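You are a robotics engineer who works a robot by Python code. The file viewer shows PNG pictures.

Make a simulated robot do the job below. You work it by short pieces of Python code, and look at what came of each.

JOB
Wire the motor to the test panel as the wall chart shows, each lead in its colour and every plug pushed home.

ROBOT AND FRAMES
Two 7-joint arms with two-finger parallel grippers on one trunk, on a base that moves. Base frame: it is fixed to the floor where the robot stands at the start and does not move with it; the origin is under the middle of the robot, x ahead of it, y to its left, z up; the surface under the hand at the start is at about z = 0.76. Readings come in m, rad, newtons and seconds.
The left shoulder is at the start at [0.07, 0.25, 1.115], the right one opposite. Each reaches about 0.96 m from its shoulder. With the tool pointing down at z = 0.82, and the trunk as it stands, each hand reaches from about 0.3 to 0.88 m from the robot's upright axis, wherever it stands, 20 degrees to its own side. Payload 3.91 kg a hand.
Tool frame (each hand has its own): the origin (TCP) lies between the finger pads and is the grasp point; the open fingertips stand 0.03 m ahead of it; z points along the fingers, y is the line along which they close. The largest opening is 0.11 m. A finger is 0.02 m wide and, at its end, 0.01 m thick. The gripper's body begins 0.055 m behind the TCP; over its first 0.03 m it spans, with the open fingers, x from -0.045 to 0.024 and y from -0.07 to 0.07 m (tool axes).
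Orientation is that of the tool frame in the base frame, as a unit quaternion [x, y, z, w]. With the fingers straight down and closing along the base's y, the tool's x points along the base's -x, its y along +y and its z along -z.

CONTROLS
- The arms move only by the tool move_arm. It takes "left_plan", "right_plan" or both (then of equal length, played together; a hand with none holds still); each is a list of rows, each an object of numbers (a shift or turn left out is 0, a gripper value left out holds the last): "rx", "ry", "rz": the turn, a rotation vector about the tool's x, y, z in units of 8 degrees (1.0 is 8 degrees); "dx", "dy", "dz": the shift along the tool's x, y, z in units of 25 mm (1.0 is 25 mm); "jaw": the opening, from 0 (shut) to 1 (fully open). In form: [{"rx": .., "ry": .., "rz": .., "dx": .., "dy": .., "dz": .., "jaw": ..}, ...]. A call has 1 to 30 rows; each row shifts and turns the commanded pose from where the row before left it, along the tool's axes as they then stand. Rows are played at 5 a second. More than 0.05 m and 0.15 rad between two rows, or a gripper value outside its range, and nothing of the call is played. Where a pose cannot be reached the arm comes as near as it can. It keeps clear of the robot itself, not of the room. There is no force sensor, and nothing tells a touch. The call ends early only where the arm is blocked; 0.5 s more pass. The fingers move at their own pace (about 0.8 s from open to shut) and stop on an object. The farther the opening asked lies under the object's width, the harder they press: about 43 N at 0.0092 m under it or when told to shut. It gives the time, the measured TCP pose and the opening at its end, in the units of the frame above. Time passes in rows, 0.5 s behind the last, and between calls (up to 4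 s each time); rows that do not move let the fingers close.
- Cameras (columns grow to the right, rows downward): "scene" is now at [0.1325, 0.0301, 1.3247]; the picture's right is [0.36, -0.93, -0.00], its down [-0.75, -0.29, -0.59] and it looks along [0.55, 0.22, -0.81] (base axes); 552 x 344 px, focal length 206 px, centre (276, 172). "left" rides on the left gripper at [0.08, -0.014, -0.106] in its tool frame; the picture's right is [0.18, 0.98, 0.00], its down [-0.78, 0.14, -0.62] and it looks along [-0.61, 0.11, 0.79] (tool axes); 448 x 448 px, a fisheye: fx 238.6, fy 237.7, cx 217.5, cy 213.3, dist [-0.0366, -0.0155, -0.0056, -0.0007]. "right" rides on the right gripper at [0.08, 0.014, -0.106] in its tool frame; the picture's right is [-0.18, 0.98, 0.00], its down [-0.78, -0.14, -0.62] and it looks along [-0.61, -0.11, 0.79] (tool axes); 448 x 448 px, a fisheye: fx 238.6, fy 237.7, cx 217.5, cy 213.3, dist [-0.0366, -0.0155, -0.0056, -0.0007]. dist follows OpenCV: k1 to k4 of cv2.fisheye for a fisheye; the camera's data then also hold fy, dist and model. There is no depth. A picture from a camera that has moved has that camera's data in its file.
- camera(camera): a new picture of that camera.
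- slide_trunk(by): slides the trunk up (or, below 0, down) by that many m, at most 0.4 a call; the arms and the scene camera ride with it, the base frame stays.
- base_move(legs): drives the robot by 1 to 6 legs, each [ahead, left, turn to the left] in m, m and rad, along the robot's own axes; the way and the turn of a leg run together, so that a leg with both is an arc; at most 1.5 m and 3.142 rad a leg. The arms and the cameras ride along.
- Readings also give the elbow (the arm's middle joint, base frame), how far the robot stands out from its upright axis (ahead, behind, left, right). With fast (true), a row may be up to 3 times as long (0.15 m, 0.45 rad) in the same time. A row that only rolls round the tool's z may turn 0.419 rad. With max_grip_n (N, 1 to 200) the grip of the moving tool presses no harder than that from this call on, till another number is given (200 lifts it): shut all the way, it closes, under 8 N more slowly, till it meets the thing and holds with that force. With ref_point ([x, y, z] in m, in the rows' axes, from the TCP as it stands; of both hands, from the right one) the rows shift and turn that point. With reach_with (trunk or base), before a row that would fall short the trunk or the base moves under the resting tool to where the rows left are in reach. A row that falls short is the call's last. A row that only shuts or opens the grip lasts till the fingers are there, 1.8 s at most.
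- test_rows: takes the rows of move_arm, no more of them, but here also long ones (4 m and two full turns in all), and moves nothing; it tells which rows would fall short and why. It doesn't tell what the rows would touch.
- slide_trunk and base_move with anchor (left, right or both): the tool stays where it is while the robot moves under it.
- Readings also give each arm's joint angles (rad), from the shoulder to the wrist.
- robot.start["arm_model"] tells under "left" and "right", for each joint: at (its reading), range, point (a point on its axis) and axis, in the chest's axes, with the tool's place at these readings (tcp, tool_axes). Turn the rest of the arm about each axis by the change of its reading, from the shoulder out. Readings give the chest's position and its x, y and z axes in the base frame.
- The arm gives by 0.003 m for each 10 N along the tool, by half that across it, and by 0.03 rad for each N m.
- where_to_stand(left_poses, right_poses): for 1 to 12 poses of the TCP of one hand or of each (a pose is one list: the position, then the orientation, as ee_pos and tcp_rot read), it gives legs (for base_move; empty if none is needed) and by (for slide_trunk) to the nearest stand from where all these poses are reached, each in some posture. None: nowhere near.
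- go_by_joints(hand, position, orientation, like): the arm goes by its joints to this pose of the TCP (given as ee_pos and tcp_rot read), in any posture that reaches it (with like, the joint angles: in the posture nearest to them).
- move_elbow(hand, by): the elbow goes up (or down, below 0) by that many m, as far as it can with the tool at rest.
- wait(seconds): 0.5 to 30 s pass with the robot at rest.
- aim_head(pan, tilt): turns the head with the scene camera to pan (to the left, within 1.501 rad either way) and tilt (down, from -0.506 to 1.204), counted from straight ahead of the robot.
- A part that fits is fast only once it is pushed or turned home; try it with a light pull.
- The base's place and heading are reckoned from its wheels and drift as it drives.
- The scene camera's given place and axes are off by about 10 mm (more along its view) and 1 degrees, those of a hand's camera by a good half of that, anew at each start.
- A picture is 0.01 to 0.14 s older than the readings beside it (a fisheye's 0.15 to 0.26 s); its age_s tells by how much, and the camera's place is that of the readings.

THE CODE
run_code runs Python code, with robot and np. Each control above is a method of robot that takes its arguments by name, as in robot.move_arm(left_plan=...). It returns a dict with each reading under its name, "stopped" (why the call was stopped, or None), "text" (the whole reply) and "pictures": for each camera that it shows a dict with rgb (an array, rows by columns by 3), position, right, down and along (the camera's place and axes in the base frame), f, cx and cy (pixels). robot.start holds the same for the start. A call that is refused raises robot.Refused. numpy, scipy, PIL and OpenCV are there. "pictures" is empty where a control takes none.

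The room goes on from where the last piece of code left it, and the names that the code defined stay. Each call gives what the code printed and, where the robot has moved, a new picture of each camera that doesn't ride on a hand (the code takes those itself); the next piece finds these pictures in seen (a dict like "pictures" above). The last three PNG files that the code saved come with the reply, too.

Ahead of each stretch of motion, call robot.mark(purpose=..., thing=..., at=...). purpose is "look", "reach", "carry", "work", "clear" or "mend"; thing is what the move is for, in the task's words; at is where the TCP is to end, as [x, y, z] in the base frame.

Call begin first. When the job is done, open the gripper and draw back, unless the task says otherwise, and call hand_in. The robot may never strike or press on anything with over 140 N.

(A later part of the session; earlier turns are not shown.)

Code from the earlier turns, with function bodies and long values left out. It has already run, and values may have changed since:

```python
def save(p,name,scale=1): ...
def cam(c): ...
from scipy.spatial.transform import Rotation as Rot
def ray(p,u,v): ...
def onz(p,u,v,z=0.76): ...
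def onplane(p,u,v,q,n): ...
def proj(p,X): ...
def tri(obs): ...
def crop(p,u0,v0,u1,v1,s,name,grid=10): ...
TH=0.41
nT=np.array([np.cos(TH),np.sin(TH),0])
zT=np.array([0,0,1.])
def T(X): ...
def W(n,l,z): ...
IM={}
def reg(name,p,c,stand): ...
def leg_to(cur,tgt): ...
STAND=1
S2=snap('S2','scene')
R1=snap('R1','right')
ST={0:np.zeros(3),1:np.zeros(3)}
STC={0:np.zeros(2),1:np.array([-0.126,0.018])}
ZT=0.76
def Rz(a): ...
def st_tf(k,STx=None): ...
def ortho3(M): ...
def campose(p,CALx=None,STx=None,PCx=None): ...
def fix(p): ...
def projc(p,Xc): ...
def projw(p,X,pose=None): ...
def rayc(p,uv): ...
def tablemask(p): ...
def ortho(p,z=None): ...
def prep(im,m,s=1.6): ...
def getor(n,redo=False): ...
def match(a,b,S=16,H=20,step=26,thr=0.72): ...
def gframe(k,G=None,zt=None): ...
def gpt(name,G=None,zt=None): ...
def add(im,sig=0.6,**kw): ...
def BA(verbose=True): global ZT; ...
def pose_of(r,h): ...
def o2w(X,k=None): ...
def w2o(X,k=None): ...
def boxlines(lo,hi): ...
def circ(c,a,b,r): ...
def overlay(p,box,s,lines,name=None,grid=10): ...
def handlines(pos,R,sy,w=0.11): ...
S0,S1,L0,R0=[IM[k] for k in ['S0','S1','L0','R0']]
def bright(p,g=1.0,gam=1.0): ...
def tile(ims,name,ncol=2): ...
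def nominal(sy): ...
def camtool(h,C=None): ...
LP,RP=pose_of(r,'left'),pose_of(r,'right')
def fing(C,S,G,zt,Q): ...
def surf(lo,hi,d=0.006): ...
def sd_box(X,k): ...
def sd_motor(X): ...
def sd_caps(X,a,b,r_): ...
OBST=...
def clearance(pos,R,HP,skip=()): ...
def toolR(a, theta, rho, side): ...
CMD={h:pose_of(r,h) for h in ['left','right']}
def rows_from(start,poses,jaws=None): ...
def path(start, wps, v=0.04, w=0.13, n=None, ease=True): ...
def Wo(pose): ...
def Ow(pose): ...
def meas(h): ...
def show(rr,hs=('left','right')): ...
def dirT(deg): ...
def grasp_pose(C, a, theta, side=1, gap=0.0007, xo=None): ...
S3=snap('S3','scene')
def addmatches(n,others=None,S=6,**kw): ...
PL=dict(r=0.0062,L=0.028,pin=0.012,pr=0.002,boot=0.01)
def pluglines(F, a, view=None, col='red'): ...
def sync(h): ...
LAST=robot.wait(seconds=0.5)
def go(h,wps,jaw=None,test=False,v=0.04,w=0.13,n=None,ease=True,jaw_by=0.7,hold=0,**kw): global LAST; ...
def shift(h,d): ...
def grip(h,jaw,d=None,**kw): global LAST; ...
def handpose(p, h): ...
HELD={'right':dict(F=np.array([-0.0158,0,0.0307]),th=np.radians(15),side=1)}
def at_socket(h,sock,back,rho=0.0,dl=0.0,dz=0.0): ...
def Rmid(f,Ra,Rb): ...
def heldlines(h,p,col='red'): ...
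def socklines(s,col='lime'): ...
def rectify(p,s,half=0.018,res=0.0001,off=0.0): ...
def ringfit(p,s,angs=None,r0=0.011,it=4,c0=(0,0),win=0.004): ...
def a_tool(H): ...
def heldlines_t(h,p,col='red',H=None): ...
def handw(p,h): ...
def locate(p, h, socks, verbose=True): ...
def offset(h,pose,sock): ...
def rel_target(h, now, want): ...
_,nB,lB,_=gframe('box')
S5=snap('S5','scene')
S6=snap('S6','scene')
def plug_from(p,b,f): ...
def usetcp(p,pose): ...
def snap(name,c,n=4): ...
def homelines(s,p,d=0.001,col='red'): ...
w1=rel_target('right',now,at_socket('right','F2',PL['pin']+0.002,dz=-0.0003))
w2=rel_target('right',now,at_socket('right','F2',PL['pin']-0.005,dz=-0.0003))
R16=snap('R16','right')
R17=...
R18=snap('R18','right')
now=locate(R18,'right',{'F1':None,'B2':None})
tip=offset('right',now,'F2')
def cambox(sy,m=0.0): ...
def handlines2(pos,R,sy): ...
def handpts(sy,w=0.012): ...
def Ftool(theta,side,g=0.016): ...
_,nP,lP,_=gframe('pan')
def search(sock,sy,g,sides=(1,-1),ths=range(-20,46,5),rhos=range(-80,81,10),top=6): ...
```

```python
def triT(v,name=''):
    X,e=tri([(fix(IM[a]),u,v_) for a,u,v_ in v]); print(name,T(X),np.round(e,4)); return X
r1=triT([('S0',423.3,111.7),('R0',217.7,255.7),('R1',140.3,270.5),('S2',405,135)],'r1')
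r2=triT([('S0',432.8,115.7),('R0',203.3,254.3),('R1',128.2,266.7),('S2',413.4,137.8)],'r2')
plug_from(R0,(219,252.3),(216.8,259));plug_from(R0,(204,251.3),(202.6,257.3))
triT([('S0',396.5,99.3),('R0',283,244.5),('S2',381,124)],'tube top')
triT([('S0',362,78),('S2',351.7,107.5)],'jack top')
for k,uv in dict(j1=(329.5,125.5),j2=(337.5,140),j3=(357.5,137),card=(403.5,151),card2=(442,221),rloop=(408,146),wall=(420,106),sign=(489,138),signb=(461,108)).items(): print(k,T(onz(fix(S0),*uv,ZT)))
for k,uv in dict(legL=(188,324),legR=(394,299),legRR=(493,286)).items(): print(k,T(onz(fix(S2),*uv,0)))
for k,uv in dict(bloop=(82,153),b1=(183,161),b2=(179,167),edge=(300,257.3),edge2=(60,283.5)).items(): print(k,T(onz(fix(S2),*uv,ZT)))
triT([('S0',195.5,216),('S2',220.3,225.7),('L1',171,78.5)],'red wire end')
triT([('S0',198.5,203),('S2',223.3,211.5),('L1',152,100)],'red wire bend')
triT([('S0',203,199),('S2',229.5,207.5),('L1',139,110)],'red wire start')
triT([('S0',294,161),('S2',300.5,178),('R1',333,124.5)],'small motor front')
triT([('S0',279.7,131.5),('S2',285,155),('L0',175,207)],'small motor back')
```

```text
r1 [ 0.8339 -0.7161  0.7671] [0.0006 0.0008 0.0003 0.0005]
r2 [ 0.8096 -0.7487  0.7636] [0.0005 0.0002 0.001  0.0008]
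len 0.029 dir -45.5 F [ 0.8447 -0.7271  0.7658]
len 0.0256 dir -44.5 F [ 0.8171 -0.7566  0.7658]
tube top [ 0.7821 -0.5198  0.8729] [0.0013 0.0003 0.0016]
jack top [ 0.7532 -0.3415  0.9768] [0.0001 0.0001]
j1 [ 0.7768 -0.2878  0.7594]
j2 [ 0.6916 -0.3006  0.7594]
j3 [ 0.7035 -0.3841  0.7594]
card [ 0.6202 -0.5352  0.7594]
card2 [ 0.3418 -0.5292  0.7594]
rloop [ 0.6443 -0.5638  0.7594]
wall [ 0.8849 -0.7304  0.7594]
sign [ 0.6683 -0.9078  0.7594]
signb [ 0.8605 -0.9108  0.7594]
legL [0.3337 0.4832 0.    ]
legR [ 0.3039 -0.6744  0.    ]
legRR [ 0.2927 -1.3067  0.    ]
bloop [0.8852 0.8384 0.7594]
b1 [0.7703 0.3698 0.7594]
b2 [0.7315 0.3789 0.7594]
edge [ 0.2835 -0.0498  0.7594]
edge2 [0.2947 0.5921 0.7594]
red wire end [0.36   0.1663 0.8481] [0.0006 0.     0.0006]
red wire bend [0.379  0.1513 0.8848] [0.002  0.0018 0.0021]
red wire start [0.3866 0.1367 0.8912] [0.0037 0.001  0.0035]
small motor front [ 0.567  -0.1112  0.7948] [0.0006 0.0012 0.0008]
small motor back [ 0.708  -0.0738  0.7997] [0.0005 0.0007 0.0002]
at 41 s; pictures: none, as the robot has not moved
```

```python
OBST['tube']=lambda X:sd_caps(X,W(.782,-.52,.76),W(.782,-.52,.865),.022)
OBST['jack']=lambda X:sd_caps(X,W(.745,-.34,.76),W(.753,-.342,.965),.036)
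OBST['wall']=lambda X:0.885-X@nT
OBST['wires']=lambda X:np.min([sd_caps(X,W(.387+d,.137,.888),W(.379+d,.152,.882),.003) for d in (0,.018,.036)]+[sd_caps(X,W(.36+d,.166,.848),W(.379+d,.152,.882),.003) for d in (0,.018,.036)],0)
OBST['small']=lambda X:sd_caps(X,W(.585,-.107,.795),W(.685,-.08,.795),.032)
OBST['yF2']=lambda X:sd_caps(X,gpt('F2'),gpt('F2')-nB*0.05,0.007)
def handpts(sy,w=0.012):
    P_={}
    P_['fing']=np.vstack([surf([-.0105,-w/2-.01,0.01],[.0105,w/2+.01,.03],.004),surf([-.012,-w/2-.018,-.055],[.012,w/2+.018,.01])])
    P_['body']=surf([-.024,-.058,-.1],[.024,.058,-.055])
    P_['bump']=surf([-.045,-.024,-.1],[-.024,.024,-.063])
    P_['fl']=np.vstack([circ([0,0,z],[1,0,0],[0,1,0],.038) for z in np.arange(-.15,-.1,.01)])
    u=np.random.RandomState(0).randn(200,3); u/=np.linalg.norm(u,axis=1)[:,None]
    P_['wr']=u*0.052+[0,0,-.19]
    o,Rc=nominal(sy)
    P_['cam']=np.vstack([surf([-.012,-.012,-.027],[.012,.012,-.003],.004)@Rc.T+o,surf([.03,sy*.007-.012,-.122],[.08,sy*.007+.012,-.11])])
    return P_
for g_ in (0.016,0.018): search('LIVE',1,g_,sides=(1,),ths=range(18,33,2),rhos=range(-10,35,5),top=10)
def emulate(h,pose,stand):
    # the same pose relative to the robot, had it stood at 'stand' (n,l,heading rel. bench)
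    cur=LAST['robot x, y, heading']; Rr=Rz(cur[2]-(TH+stand[2]))
    return np.array([cur[0],cur[1],0])+Rr@(pose[0]-W(stand[0],stand[1],0)),Rr@pose[1]
def test_pose(h,poses):
    print(robot.test_rows(**{h+'_plan':rows_from(CMD[h],poses)})['text'])
thR=np.radians(24); aR=dirT(-45); FR=r2+aR*0.014; FR[2]=ZT+PL['r']
gpR=grasp_pose(FR-aR*0.017,aR,thR)
print(clearance(*gpR,handpts(1,0.033),skip=[('fing','table')]))
up=(Wo(shift('right',[0,0,0.15])))
for st in [(-0.04,-0.31,0.15),(-0.04,-0.36,0.0),(-0.06,-0.40,0.0),(-0.02,-0.36,-0.2)]:
    print(st); test_pose('right',[up,emulate('right',(gpR[0]+zT*0.05,gpR[1]),st),emulate('right',gpR,st)])
HELD['right']=dict(F=Ftool(thR,1,0.017),th=thR,side=1)
lv=at_socket('right','LIVE',0.018,np.radians(15))
test_pose('right',[up,Wo((lv[0]+zT*0.12,lv[1])),Wo(lv),Wo(at_socket('right','LIVE',-0.006,np.radians(15)))])
print(robot.where_to_stand(right_poses=[list(map(float,[*Wo(gpR)[0],*Rot.from_matrix(Wo(gpR)[1]).as_quat()]))])['text'])
```

```text
LIVE 1 0.016 [(0.0074, 1, 24, 20, 'bump', 'pan'), (0.0065, 1, 24, 25, 'body', 'box'), (0.006, 1, 26, 20, 'body', 'box'), (0.0046, 1, 24, 30, 'body', 'box'), (0.0044, 1, 22, 30, 'bump', 'pan'), (0.0044, 1, 22, 25, 'bump', 'pan'), (0.0044, 1, 22, 20, 'bump', 'pan'), (0.0044, 1, 22, 15, 'bump', 'pan'), (0.0044, 1, 22, 10, 'bump', 'pan'), (0.0043, 1, 26, 25, 'body', 'box')]
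LIVE 1 0.018 [(0.0069, 1, 24, 20, 'body', 'box'), (0.0064, 1, 22, 25, 'bump', 'pan'), (0.0064, 1, 22, 20, 'bump', 'pan'), (0.0064, 1, 22, 15, 'bump', 'pan'), (0.0055, 1, 22, 30, 'body', 'box'), (0.005, 1, 22, 10, 'cam', 'wires'), (0.0047, 1, 24, 25, 'body', 'box'), (0.0046, 1, 26, 20, 'body', 'box'), (0.0036, 1, 20, 30, 'bump', 'pan'), (0.0036, 1, 20, 25, 'bump', 'pan')]
(0.042601855126345844, 'body', 'wall')
(-0.04, -0.31, 0.15)
every row is in reach
(-0.04, -0.36, 0.0)
every row is in reach
(-0.06, -0.4, 0.0)
every row is in reach
(-0.02, -0.36, -0.2)
every row is in reach
right hand would fall short: row 2, 3, 4 (row 2: the arm would meet the other arm; short by 0.125 m and 0.157 rad; another posture of the arm reaches the last pose; with reach_with the robot looks for a place from which the rows are in reach)
legs: [[0.375, -0.225, 0.0]]
by: 0.0
at 41 s; pictures: scene
```

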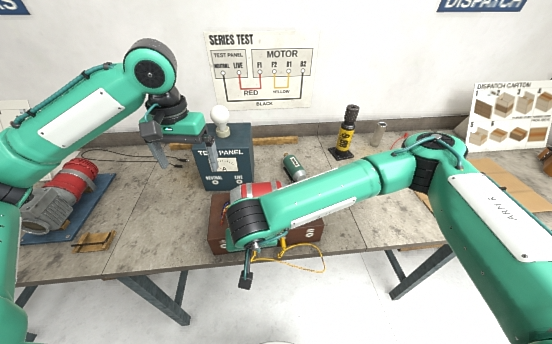

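```python
standB=(-0.05,-0.38,-0.05)
ready=Ow(emulate('right',(W(0.56,-0.60,0.98),toolR(dirT(-38),thR,0,1)),standB)); print(T(ready[0]))
p0,R0_=Ow(CMD['right'])
wps=[(p0-R0_[:,2]*0.04,R0_),(W(0.28,0.03,0.95),Rmid(0.3,R0_,ready[1])),(W(0.34,-0.12,1.0),Rmid(0.7,R0_,ready[1])),ready]
poses=go('right',wps,test=True)
HP=handpts(1,w=0.033)
print([ (round(c[0],3),c[1],c[2]) for c in [clearance(*Ow(x),HP) for x in poses]])
```

```text
[ 0.4605 -0.2425  0.98  ]
14 rows
every row is in reach
[(-0.0, 'fing', 'yF2'), (0.019, 'fing', 'box'), (0.043, 'fing', 'box'), (0.059, 'fing', 'motor'), (0.062, 'fing', 'motor'), (0.061, 'fing', 'motor'), (0.081, 'fing', 'motor'), (0.09, 'fing', 'motor'), (0.086, 'fing', 'motor'), (0.092, 'fing', 'motor'), (0.11, 'fing', 'motor'), (0.135, 'fing', 'motor'), (0.147, 'fing', 'box'), (0.148, 'cam', 'motor')]
at 41 s; pictures: scene
```

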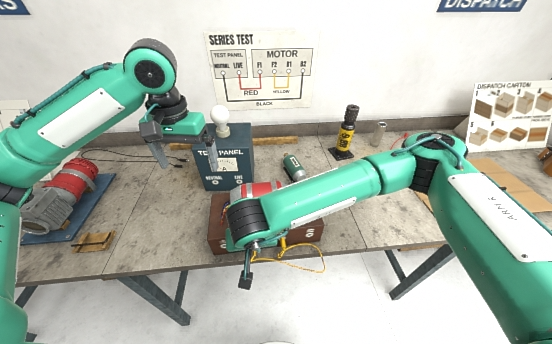

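```python
robot.mark(purpose="clear",thing="yellow plug in F2",at=[float(x) for x in w2o(ready[0])])
grip('right',0.3)
go('right',wps)
S9=snap('S9','scene')
def drive(stand,newk):
    global LAST,STAND
    cur=LAST['robot x, y, heading']; Rs,ts=st_tf(STAND)
    tp=w2o(W(stand[0],stand[1],0)); leg=leg_to(cur,[tp[0],tp[1],TH+stand[2]-ST[STAND][2]]); print(leg)
    LAST=robot.base_move(legs=[leg]); print(LAST['stopped'],LAST['robot x, y, heading'])
    c=np.array([*LAST['robot x, y, heading'][:2],0]); d=Rs@c+ts-c
    ST[newk]=np.array([d[0],d[1],ST[STAND][2]]); STC[newk]=c[:2]; STAND=newk
    for h in CMD: CMD[h]=pose_of(LAST,h)
    show(LAST)
robot.mark(purpose="reach",thing="red lead's first plug",at=[float(x) for x in w2o(gpR[0])])
drive(standB,2)
crop(S9,195,190,345,290,8,'c1.png')
```

```text
t 41.3 stopped None
  right T [0.2948 0.0797 0.8337] err mm [ 0.1 -0.2  0.2] rot err [ 0.0036 -0.0018 -0.0014] w 0.0336 q [1.515, 0.075, -1.782, 2.026, -1.984, 1.459, -1.356] elb [ 0.292 -0.282  1.087]
t 45.0 stopped None
  right T [ 0.4615 -0.242   0.9802] err mm [0.7 0.9 0.2] rot err [-0.0019  0.0016 -0.0009] w 0.0336 q [1.707, 0.654, -1.623, 1.831, -1.871, 1.662, -1.37] elb [ 0.177 -0.481  1.152]
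[0.115232607402028, -0.43826850777570897, 0.15475656963644366]
None [0.0989, -0.3709, 0.37]
t 48.2 stopped None
  left T [ 0.4409 -0.1532  1.0502] err mm [0. 0. 0.] rot err [0. 0. 0.] w 0.1101 q [1.419, 0.871, -0.998, 2.053, 1.698, -2.018, 1.182] elb [0.304 0.151 1.082]
  right T [ 0.5594 -0.5929  0.9816] err mm [0. 0. 0.] rot err [0. 0. 0.] w 0.0336 q [1.707, 0.654, -1.623, 1.831, -1.871, 1.662, -1.37] elb [ 0.322 -0.873  1.153]
at 48 s; pictures: scene, c1.png
```

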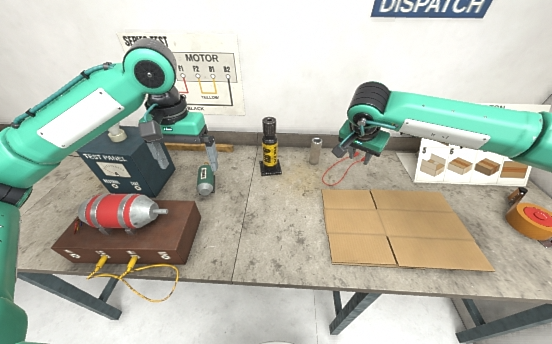

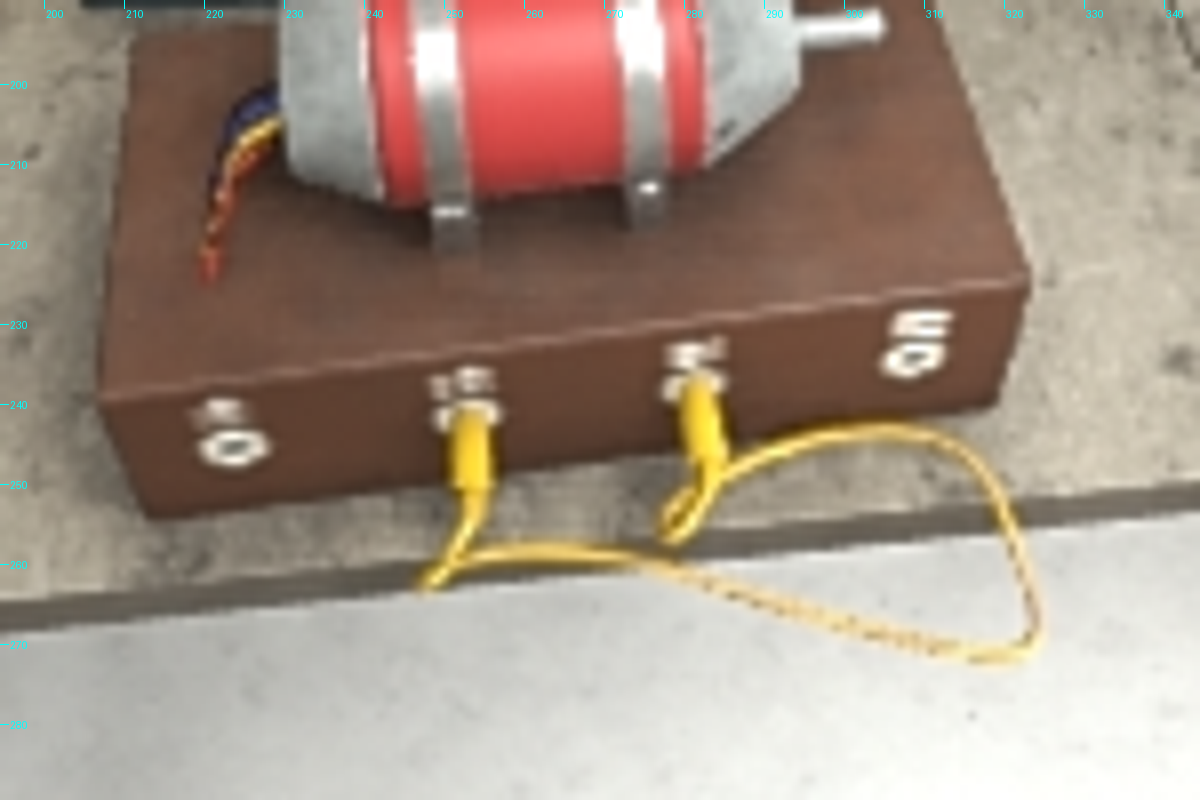

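```python
S10=snap('S10','scene');L2=snap('L2','left');R19=snap('R19','right')
for n_ in ['S10','L2','R19']: addmatches(n_,['S0','S2','R0','R1','L0'],S=12)
BA()
save(R19,'right.png',2.5); save(L2,'left.png',2.5)
overlay(R19,(160,130,280,250),9,pluglines(FR,aR,fix(R19)['position']),'c1.png',5);
```

```text
S0 119; S2 113; R0 83; R1 68; L0 55; 
S0 61; S2 83; R0 41; R1 41; L0 50; 
S0 17; S2 15; R0 24; R1 13; L0 2; 
scene [-0.0073 -0.0014 -0.0098 -0.0007  0.0227  0.0144] sd [0.0005 0.0004 0.0005 0.0007 0.0008 0.0007]
left [ 0.0115  0.0039  0.0073  0.0078  0.0066 -0.0047] sd [0.0002 0.0002 0.0004 0.0009 0.0008 0.0008]
right [-0.0013 -0.0009  0.0196 -0.0028 -0.0009 -0.0077] sd [0.0002 0.0002 0.0003 0.0009 0.0008 0.0006]
ST {0: array([0., 0., 0.]), 1: array([-0.001 ,  0.0016, -0.0027]), 2: array([ 0.0019, -0.005 , -0.0047])} ZT 0.7592816747156591 0.0003418573438385888
box [0.3219 0.0411 0.0156 0.3163 0.1568 0.0871 0.0805 0.0492 0.0003] sd [0.0005 0.0005 0.0013 0.0007 0.0007 0.0006 0.0003 0.0004 0.0004]
pan [ 0.5663  0.163  -0.0784  0.1758  0.1559  0.1991  0.086   0.0483  0.0007] sd [0.0007 0.0006 0.004  0.0008 0.0016 0.001  0.0006 0.0007 0.0005]
obs rms 0.7329504849105054 match med 0.1433795635094629
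[('R5', 'box.BFL', array([-0.5, -1.4]))]
at 48 s; pictures: right.png, left.png, c1.png
```

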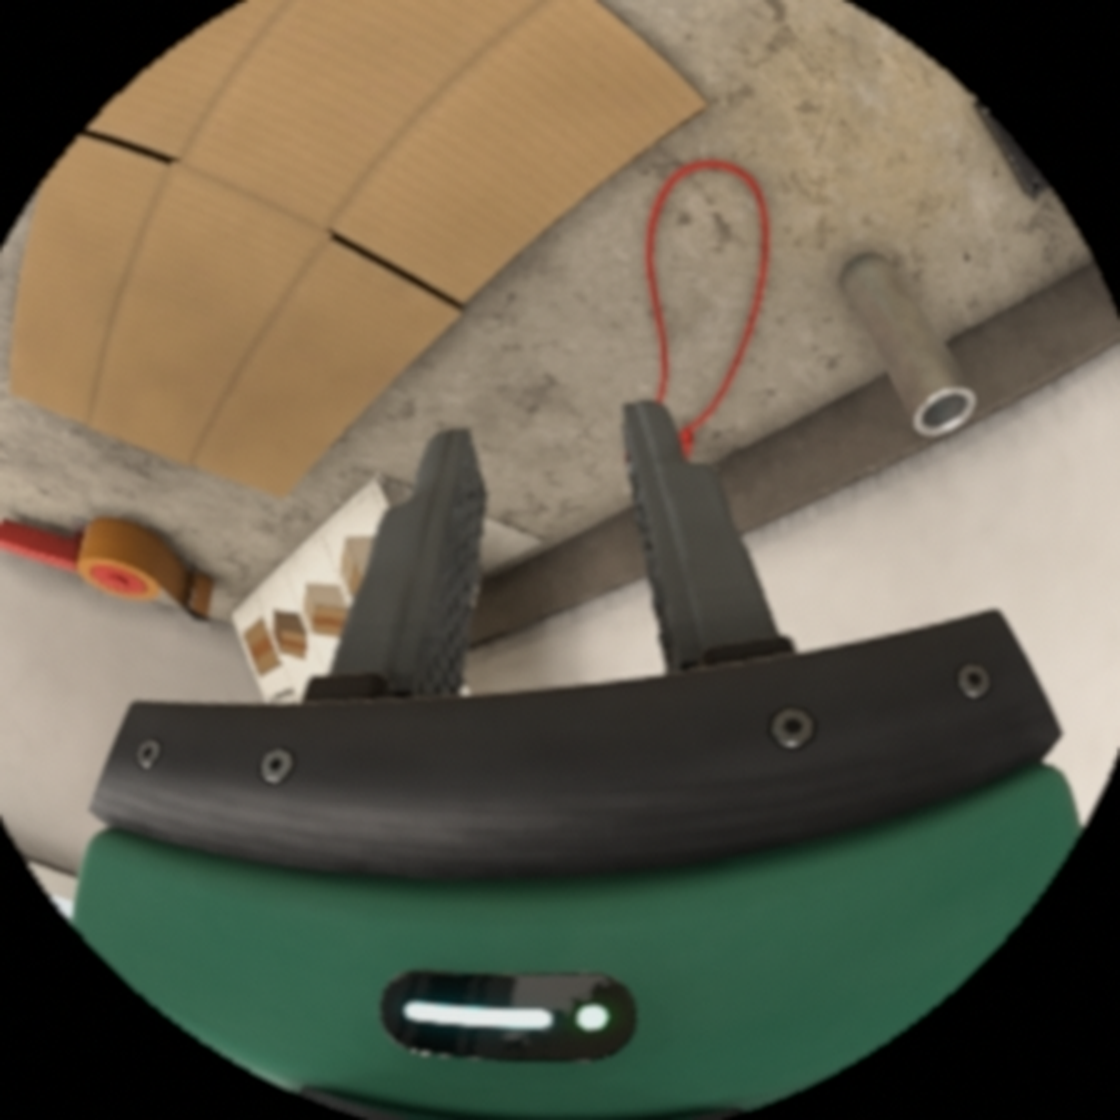

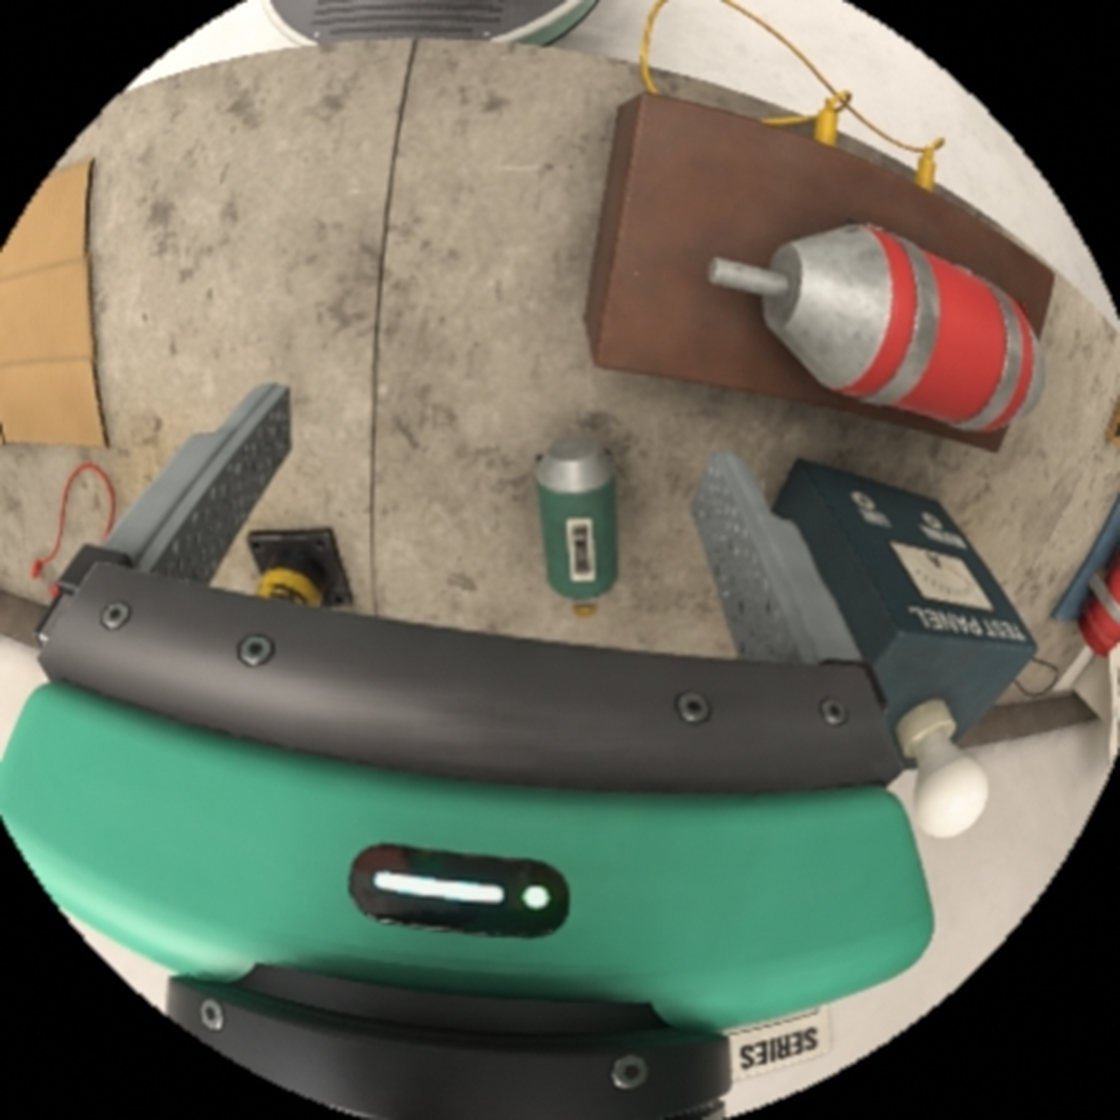

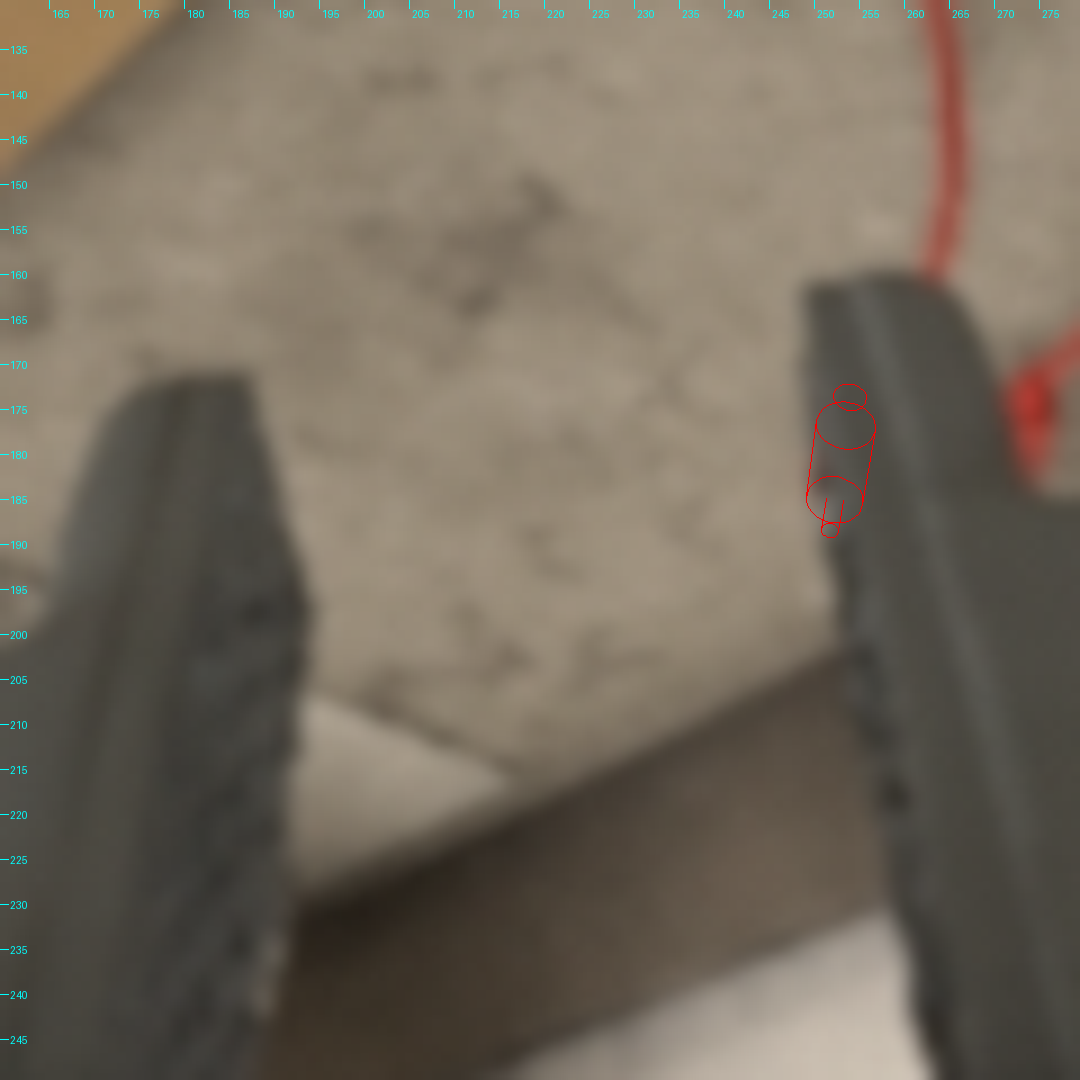

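```python
FR[2]=ZT+PL['r']; gpR=grasp_pose(FR-aR*0.017,aR,thR,gap=0.0006); hov=(gpR[0]+zT*0.04-aR*0.01,gpR[1])
wps=[(W(0.73,-0.69,0.895),gpR[1]),hov]
poses=go('right',wps,test=True)
HP=handpts(1,w=0.033)
print(min(clearance(*Ow(x),HP) for x in poses))
go('right',wps,hold=2)
R20=snap('R20','right')
overlay(bright(R20,1.3),(185,95,295,195),11,pluglines(FR,aR,fix(R20)['position'],'cyan'),'c1.png',5);
```

```text
10 rows
every row is in reach
(0.04039663167846208, 'fing', 'table')
t 50.6 stopped None
  right T [ 0.7948 -0.7334  0.8305] err mm [ 0.1  0.3 -0.9] rot err [-0.0005  0.005   0.0003] w 0.0336 q [1.459, 0.325, -1.656, 0.653, -1.925, 1.229, -1.972] elb [ 0.381 -0.755  1.066]
at 51 s; pictures: scene, c1.png
```

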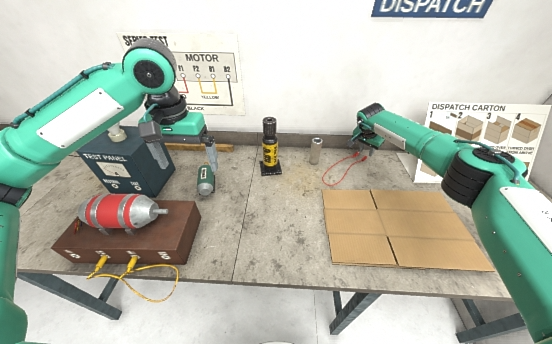

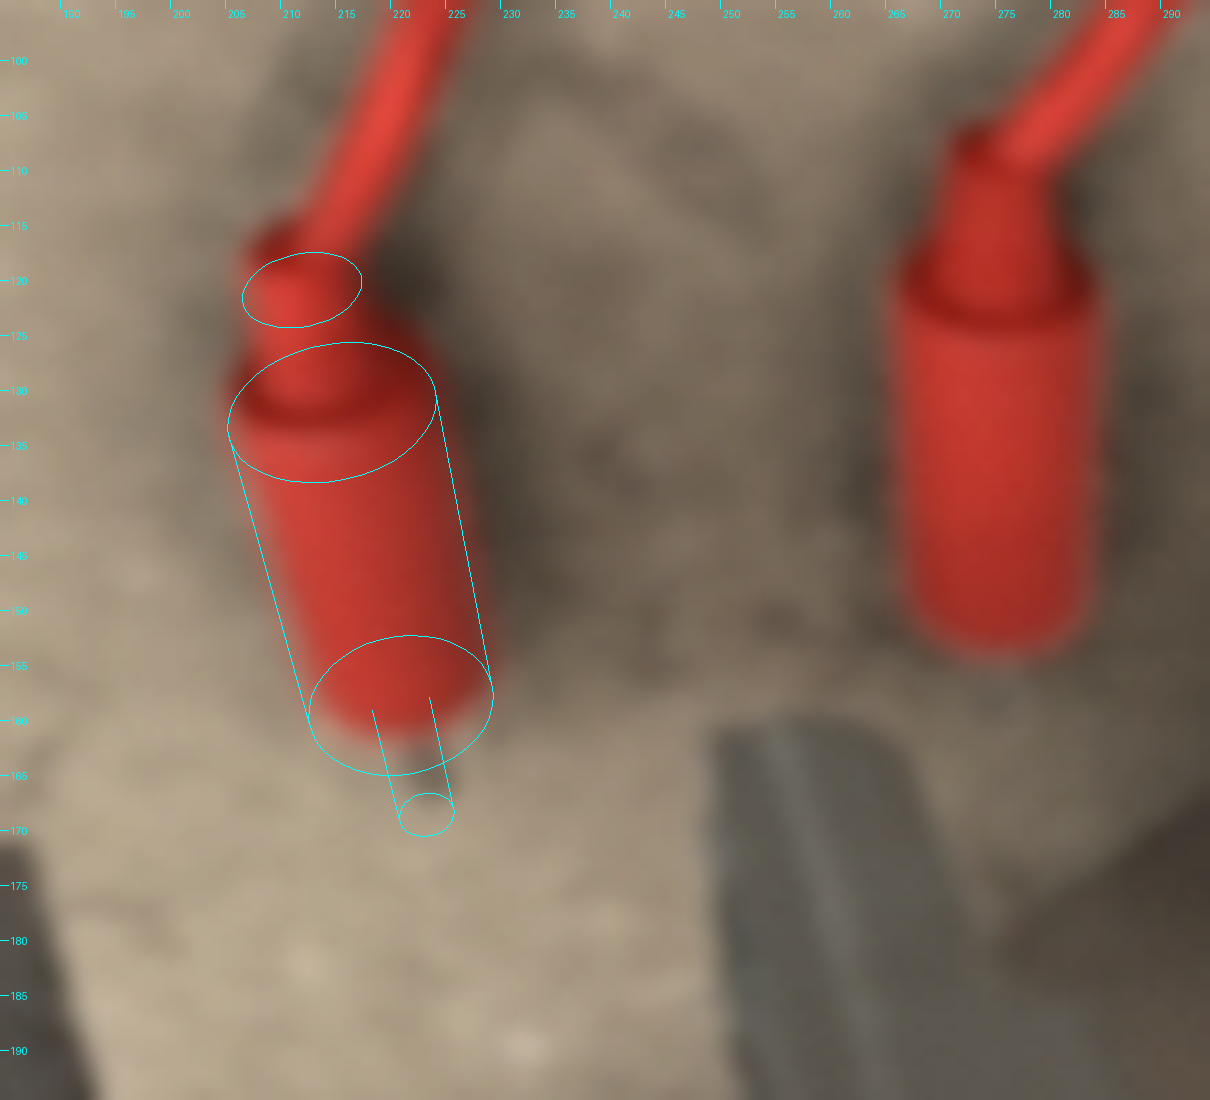

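```python
FR,aR=plug_from(R20,(214.6,128.1),(221.2,155.6))
gpR=grasp_pose(FR-aR*0.017,aR,thR,gap=0.0006)
now=handw(R20,'right')
go('right',[rel_target('right',now,gpR)],v=0.02,hold=2)
R21=snap('R21','right')
HELD['right']=dict(F=Ftool(thR,1,0.017),th=thR,side=1); print(HELD)
tile([overlay(bright(R21,1.4),(180,135,260,220),9,pluglines(FR,aR,fix(R21)['position'],'cyan'),None,5),overlay(bright(R21,1.4),(180,135,260,220),9,heldlines_t('right',R21,'yellow'),None,5)],'c1.png')
pos,R=handw(R21,'right'); print('lowest corner over bench',(pos+R@[0.01,0,0.03])[2]-ZT,R.T@(FR-pos))
```

```text
len 0.0282 dir -44.8 F [ 0.8177 -0.7559  0.7657]
t 51.9 stopped None
  right T [ 0.7981 -0.7385  0.7919] err mm [-1.1 -0.7 -0. ] rot err [ 0.0038  0.0006 -0.0059] w 0.0336 q [1.403, 0.279, -1.658, 0.545, -1.927, 1.154, -2.009] elb [ 0.385 -0.736  1.043]
{'right': {'F': array([-0.0122,  0.    ,  0.034 ]), 'th': np.float64(0.4188790204786391), 'side': 1}}
lowest corner over bench 0.0012331989152233325 [-0.013   0.0016  0.0346]
at 52 s; pictures: scene, c1.png
```

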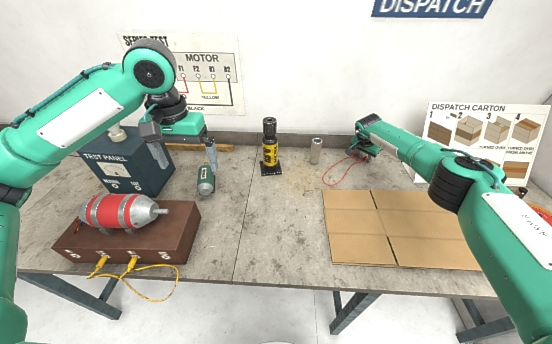

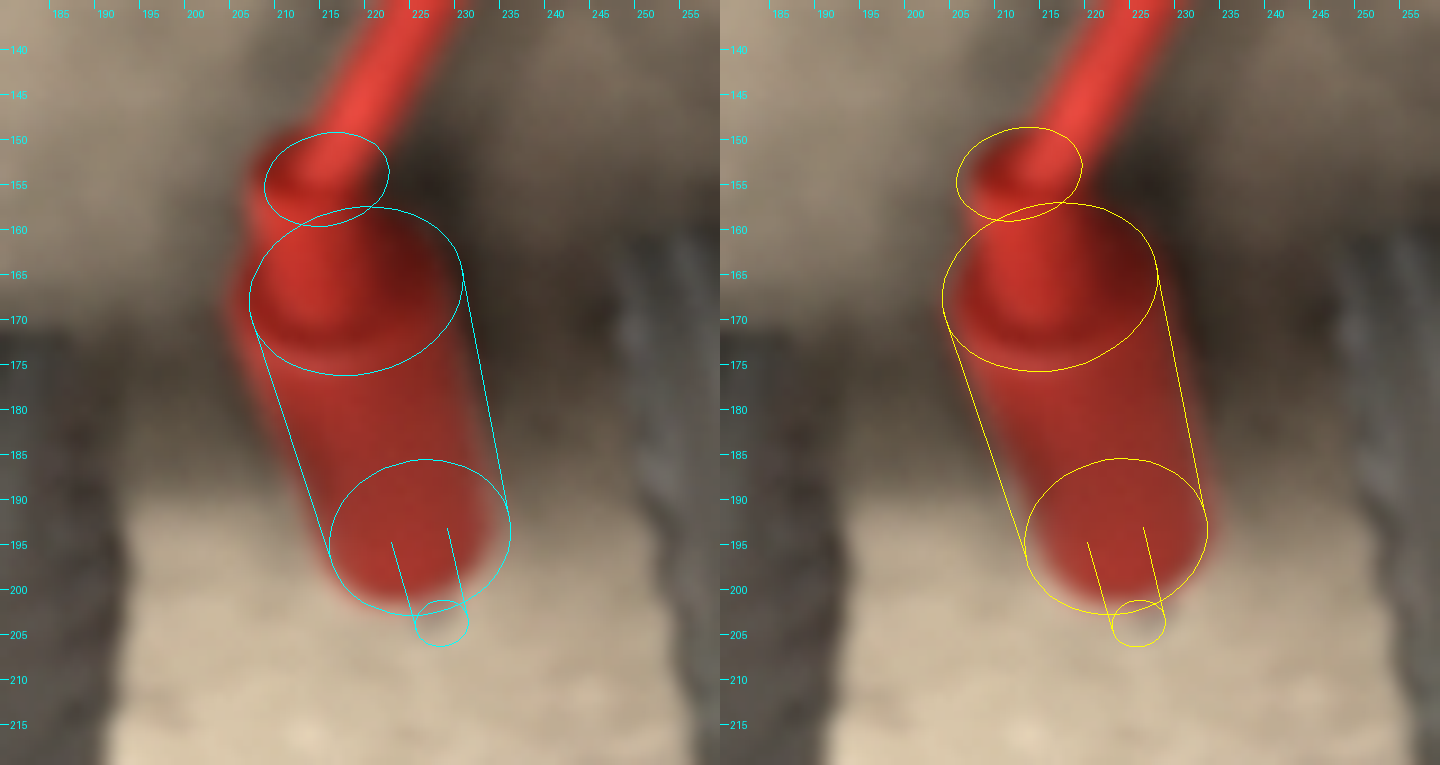

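```python
grip('right',0.0,d=[0,0,-0.0004])
standA=(-0.105,0.06,-0.2)
def between(pose,sa,sb):
    # pose that, held while the base goes from sa to sb, arrives at 'pose'
    Rr=Rz(sa[2]-sb[2]); return W(sa[0],sa[1],0)+Rr@(pose[0]-W(sb[0],sb[1],0)),Rr@pose[1]
cur=LAST['robot x, y, heading']; c=T(o2w([cur[0],cur[1],0])); sB=(c[0],c[1],cur[2]+ST[STAND][2]-TH); print(sB)
arr=(W(0.495,-0.20,0.93),toolR(dirT(-20),thR,np.radians(5),1))
carry=between(arr,sB,standA); print(T(carry[0]))
p0,R0_=Ow(CMD['right'])
wps=[(p0+zT*0.035-aR*0.008,R0_),(W(0.69,-0.65,0.895),Rmid(0.5,R0_,carry[1])),carry]
poses=go('right',wps,test=True)
HP=handpts(1); print([ (round(c[0],3),c[1],c[2]) for c in [clearance(*Ow(x),HP) for x in poses]])
```

```text
t 52.7 stopped None
  right T [ 0.7985 -0.7384  0.7919] err mm [-0.7 -0.5  0.4] rot err [0.0003 0.0036 0.0036] w 0.0114 q [1.403, 0.278, -1.658, 0.543, -1.927, 1.152, -2.019] elb [ 0.385 -0.736  1.043]
(np.float64(-0.05736599972640193), np.float64(-0.3848194396340603), np.float64(-0.04471305948559395))
[ 0.5756 -0.5489  0.93  ]
11 rows
every row is in reach
[(0.015, 'fing', 'table'), (0.039, 'fing', 'table'), (0.061, 'fing', 'table'), (0.078, 'fing', 'table'), (0.093, 'fing', 'table'), (0.105, 'fing', 'table'), (0.115, 'fing', 'table'), (0.125, 'fing', 'table'), (0.132, 'fing', 'table'), (0.136, 'fing', 'table'), (0.138, 'fing', 'table')]
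at 53 s; pictures: scene
```

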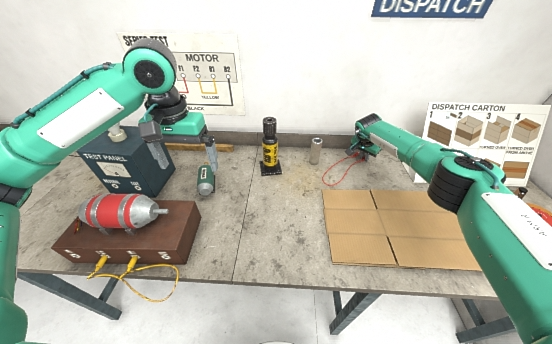

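```python
robot.mark(purpose="carry",thing="red lead's first plug to LIVE",at=[float(x) for x in w2o(at_socket('right','LIVE',0,np.radians(20))[0])])
go('right',wps,v=0.035)
S11=snap('S11','scene'); R22=snap('R22','right')
crop(S11,250,90,450,260,6,'c1.png'); save(R22,'right.png',2)
```

```text
t 55.6 stopped None
  right T [ 0.5758 -0.5476  0.9291] err mm [-0.3  1.2 -0.9] rot err [ 0.0013 -0.0036  0.0008] w 0.0114 q [1.642, 0.574, -1.677, 1.808, -1.96, 1.496, -1.749] elb [ 0.34  -0.848  1.133]
at 56 s; pictures: scene, c1.png, right.png
```

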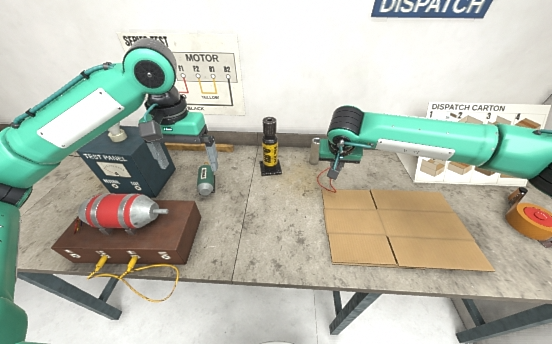

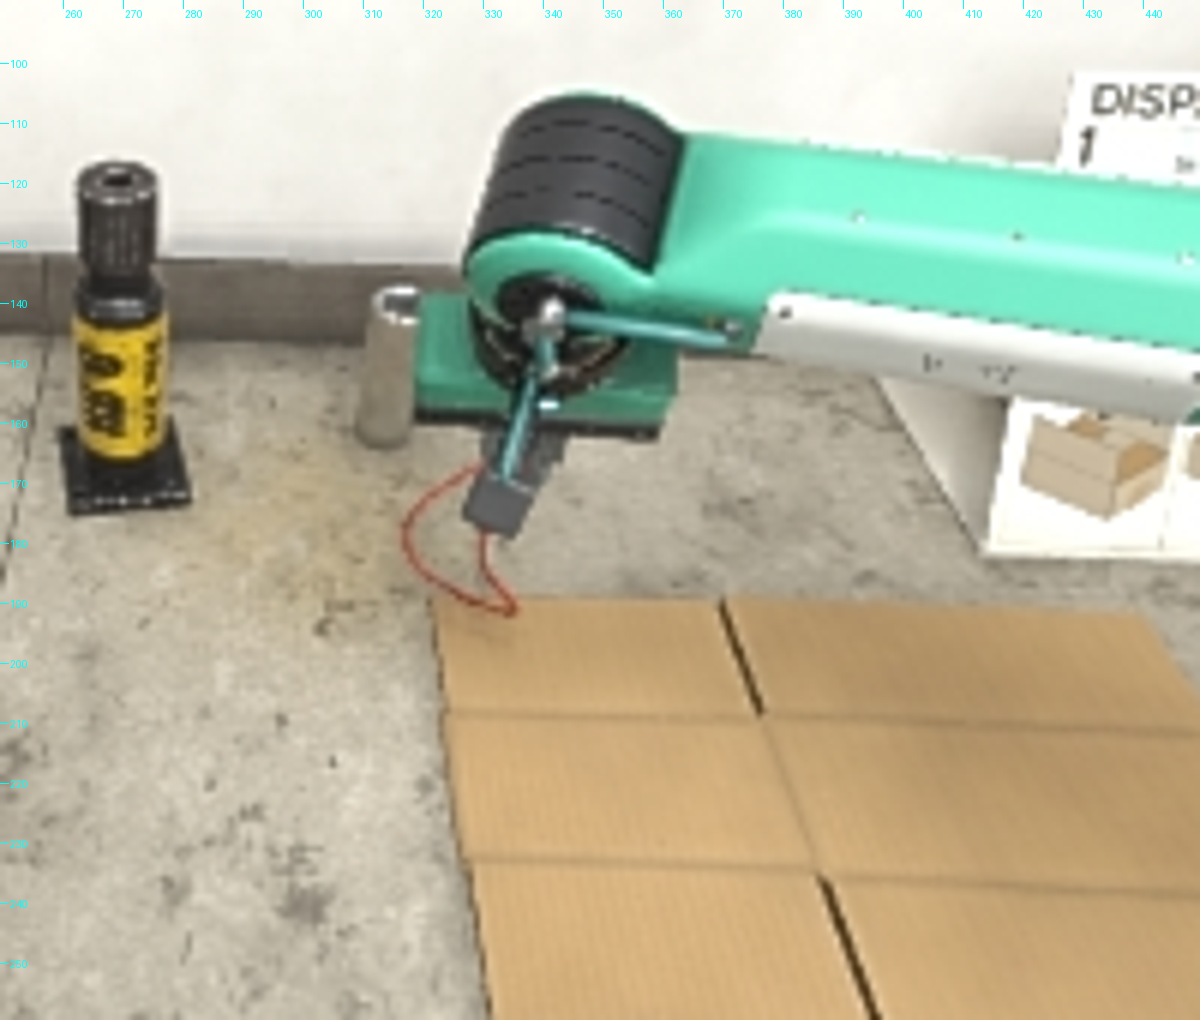

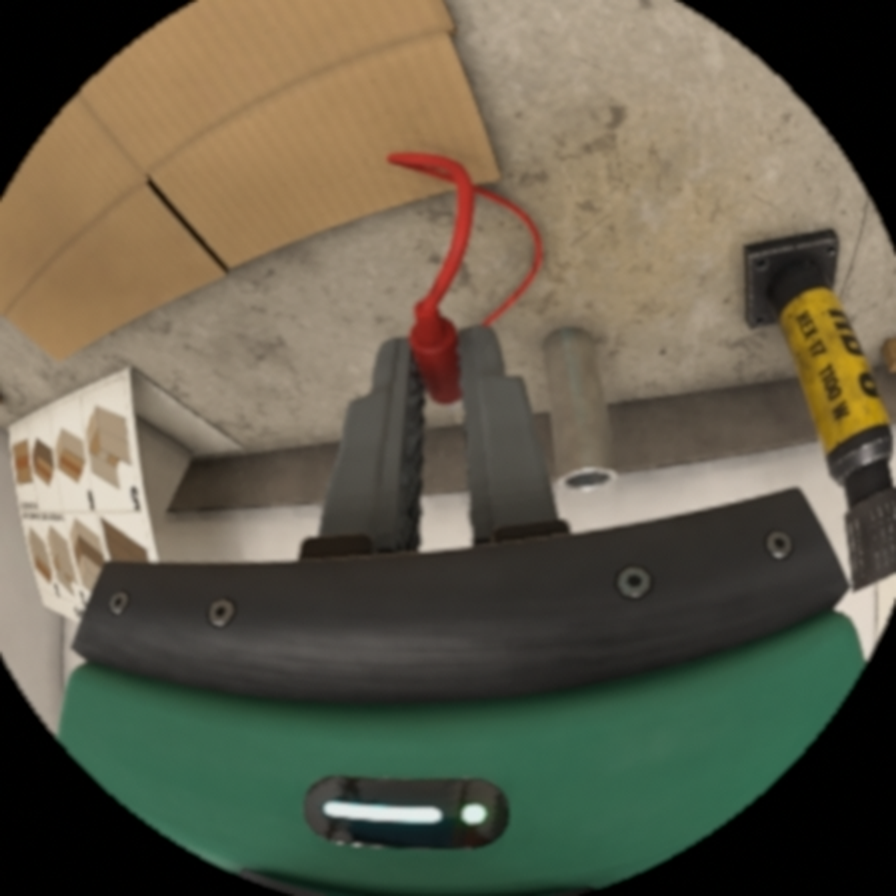

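```python
drive(standA,3)
S12=snap('S12','scene');L3=snap('L3','left');R23=snap('R23','right')
for n_ in ['S12','L3','R23']: addmatches(n_,['S0','S2','R1','L0','L1','L2'],S=12)
crop(S12,190,100,450,290,5,'c1.png'); save(R23,'right.png',2.5); crop(L2,225,20,448,290,5,'c2.png')
```

```text
[-0.10167086105954326, 0.4361181281775788, -0.15528694051440609]
None [-0.1198, 0.0223, 0.224]
t 58.5 stopped None
  left T [0.4281 0.2041 1.0505] err mm [0. 0. 0.] rot err [0. 0. 0.] w 0.1101 q [1.419, 0.871, -0.998, 2.053, 1.698, -2.018, 1.182] elb [0.334 0.54  1.082]
  right T [ 0.5007 -0.1987  0.9283] err mm [0. 0. 0.] rot err [0. 0. 0.] w 0.0114 q [1.642, 0.576, -1.677, 1.806, -1.96, 1.494, -1.749] elb [ 0.224 -0.454  1.134]
S0 98; S2 130; R1 36; L0 69; L1 59; L2 86; 
S0 30; S2 72; R1 3; L0 36; L1 67; L2 43; 
S0 43; S2 42; R1 34; L0 24; L1 3; L2 45;
at 58 s; pictures: scene, c1.png, right.png, c2.png
```

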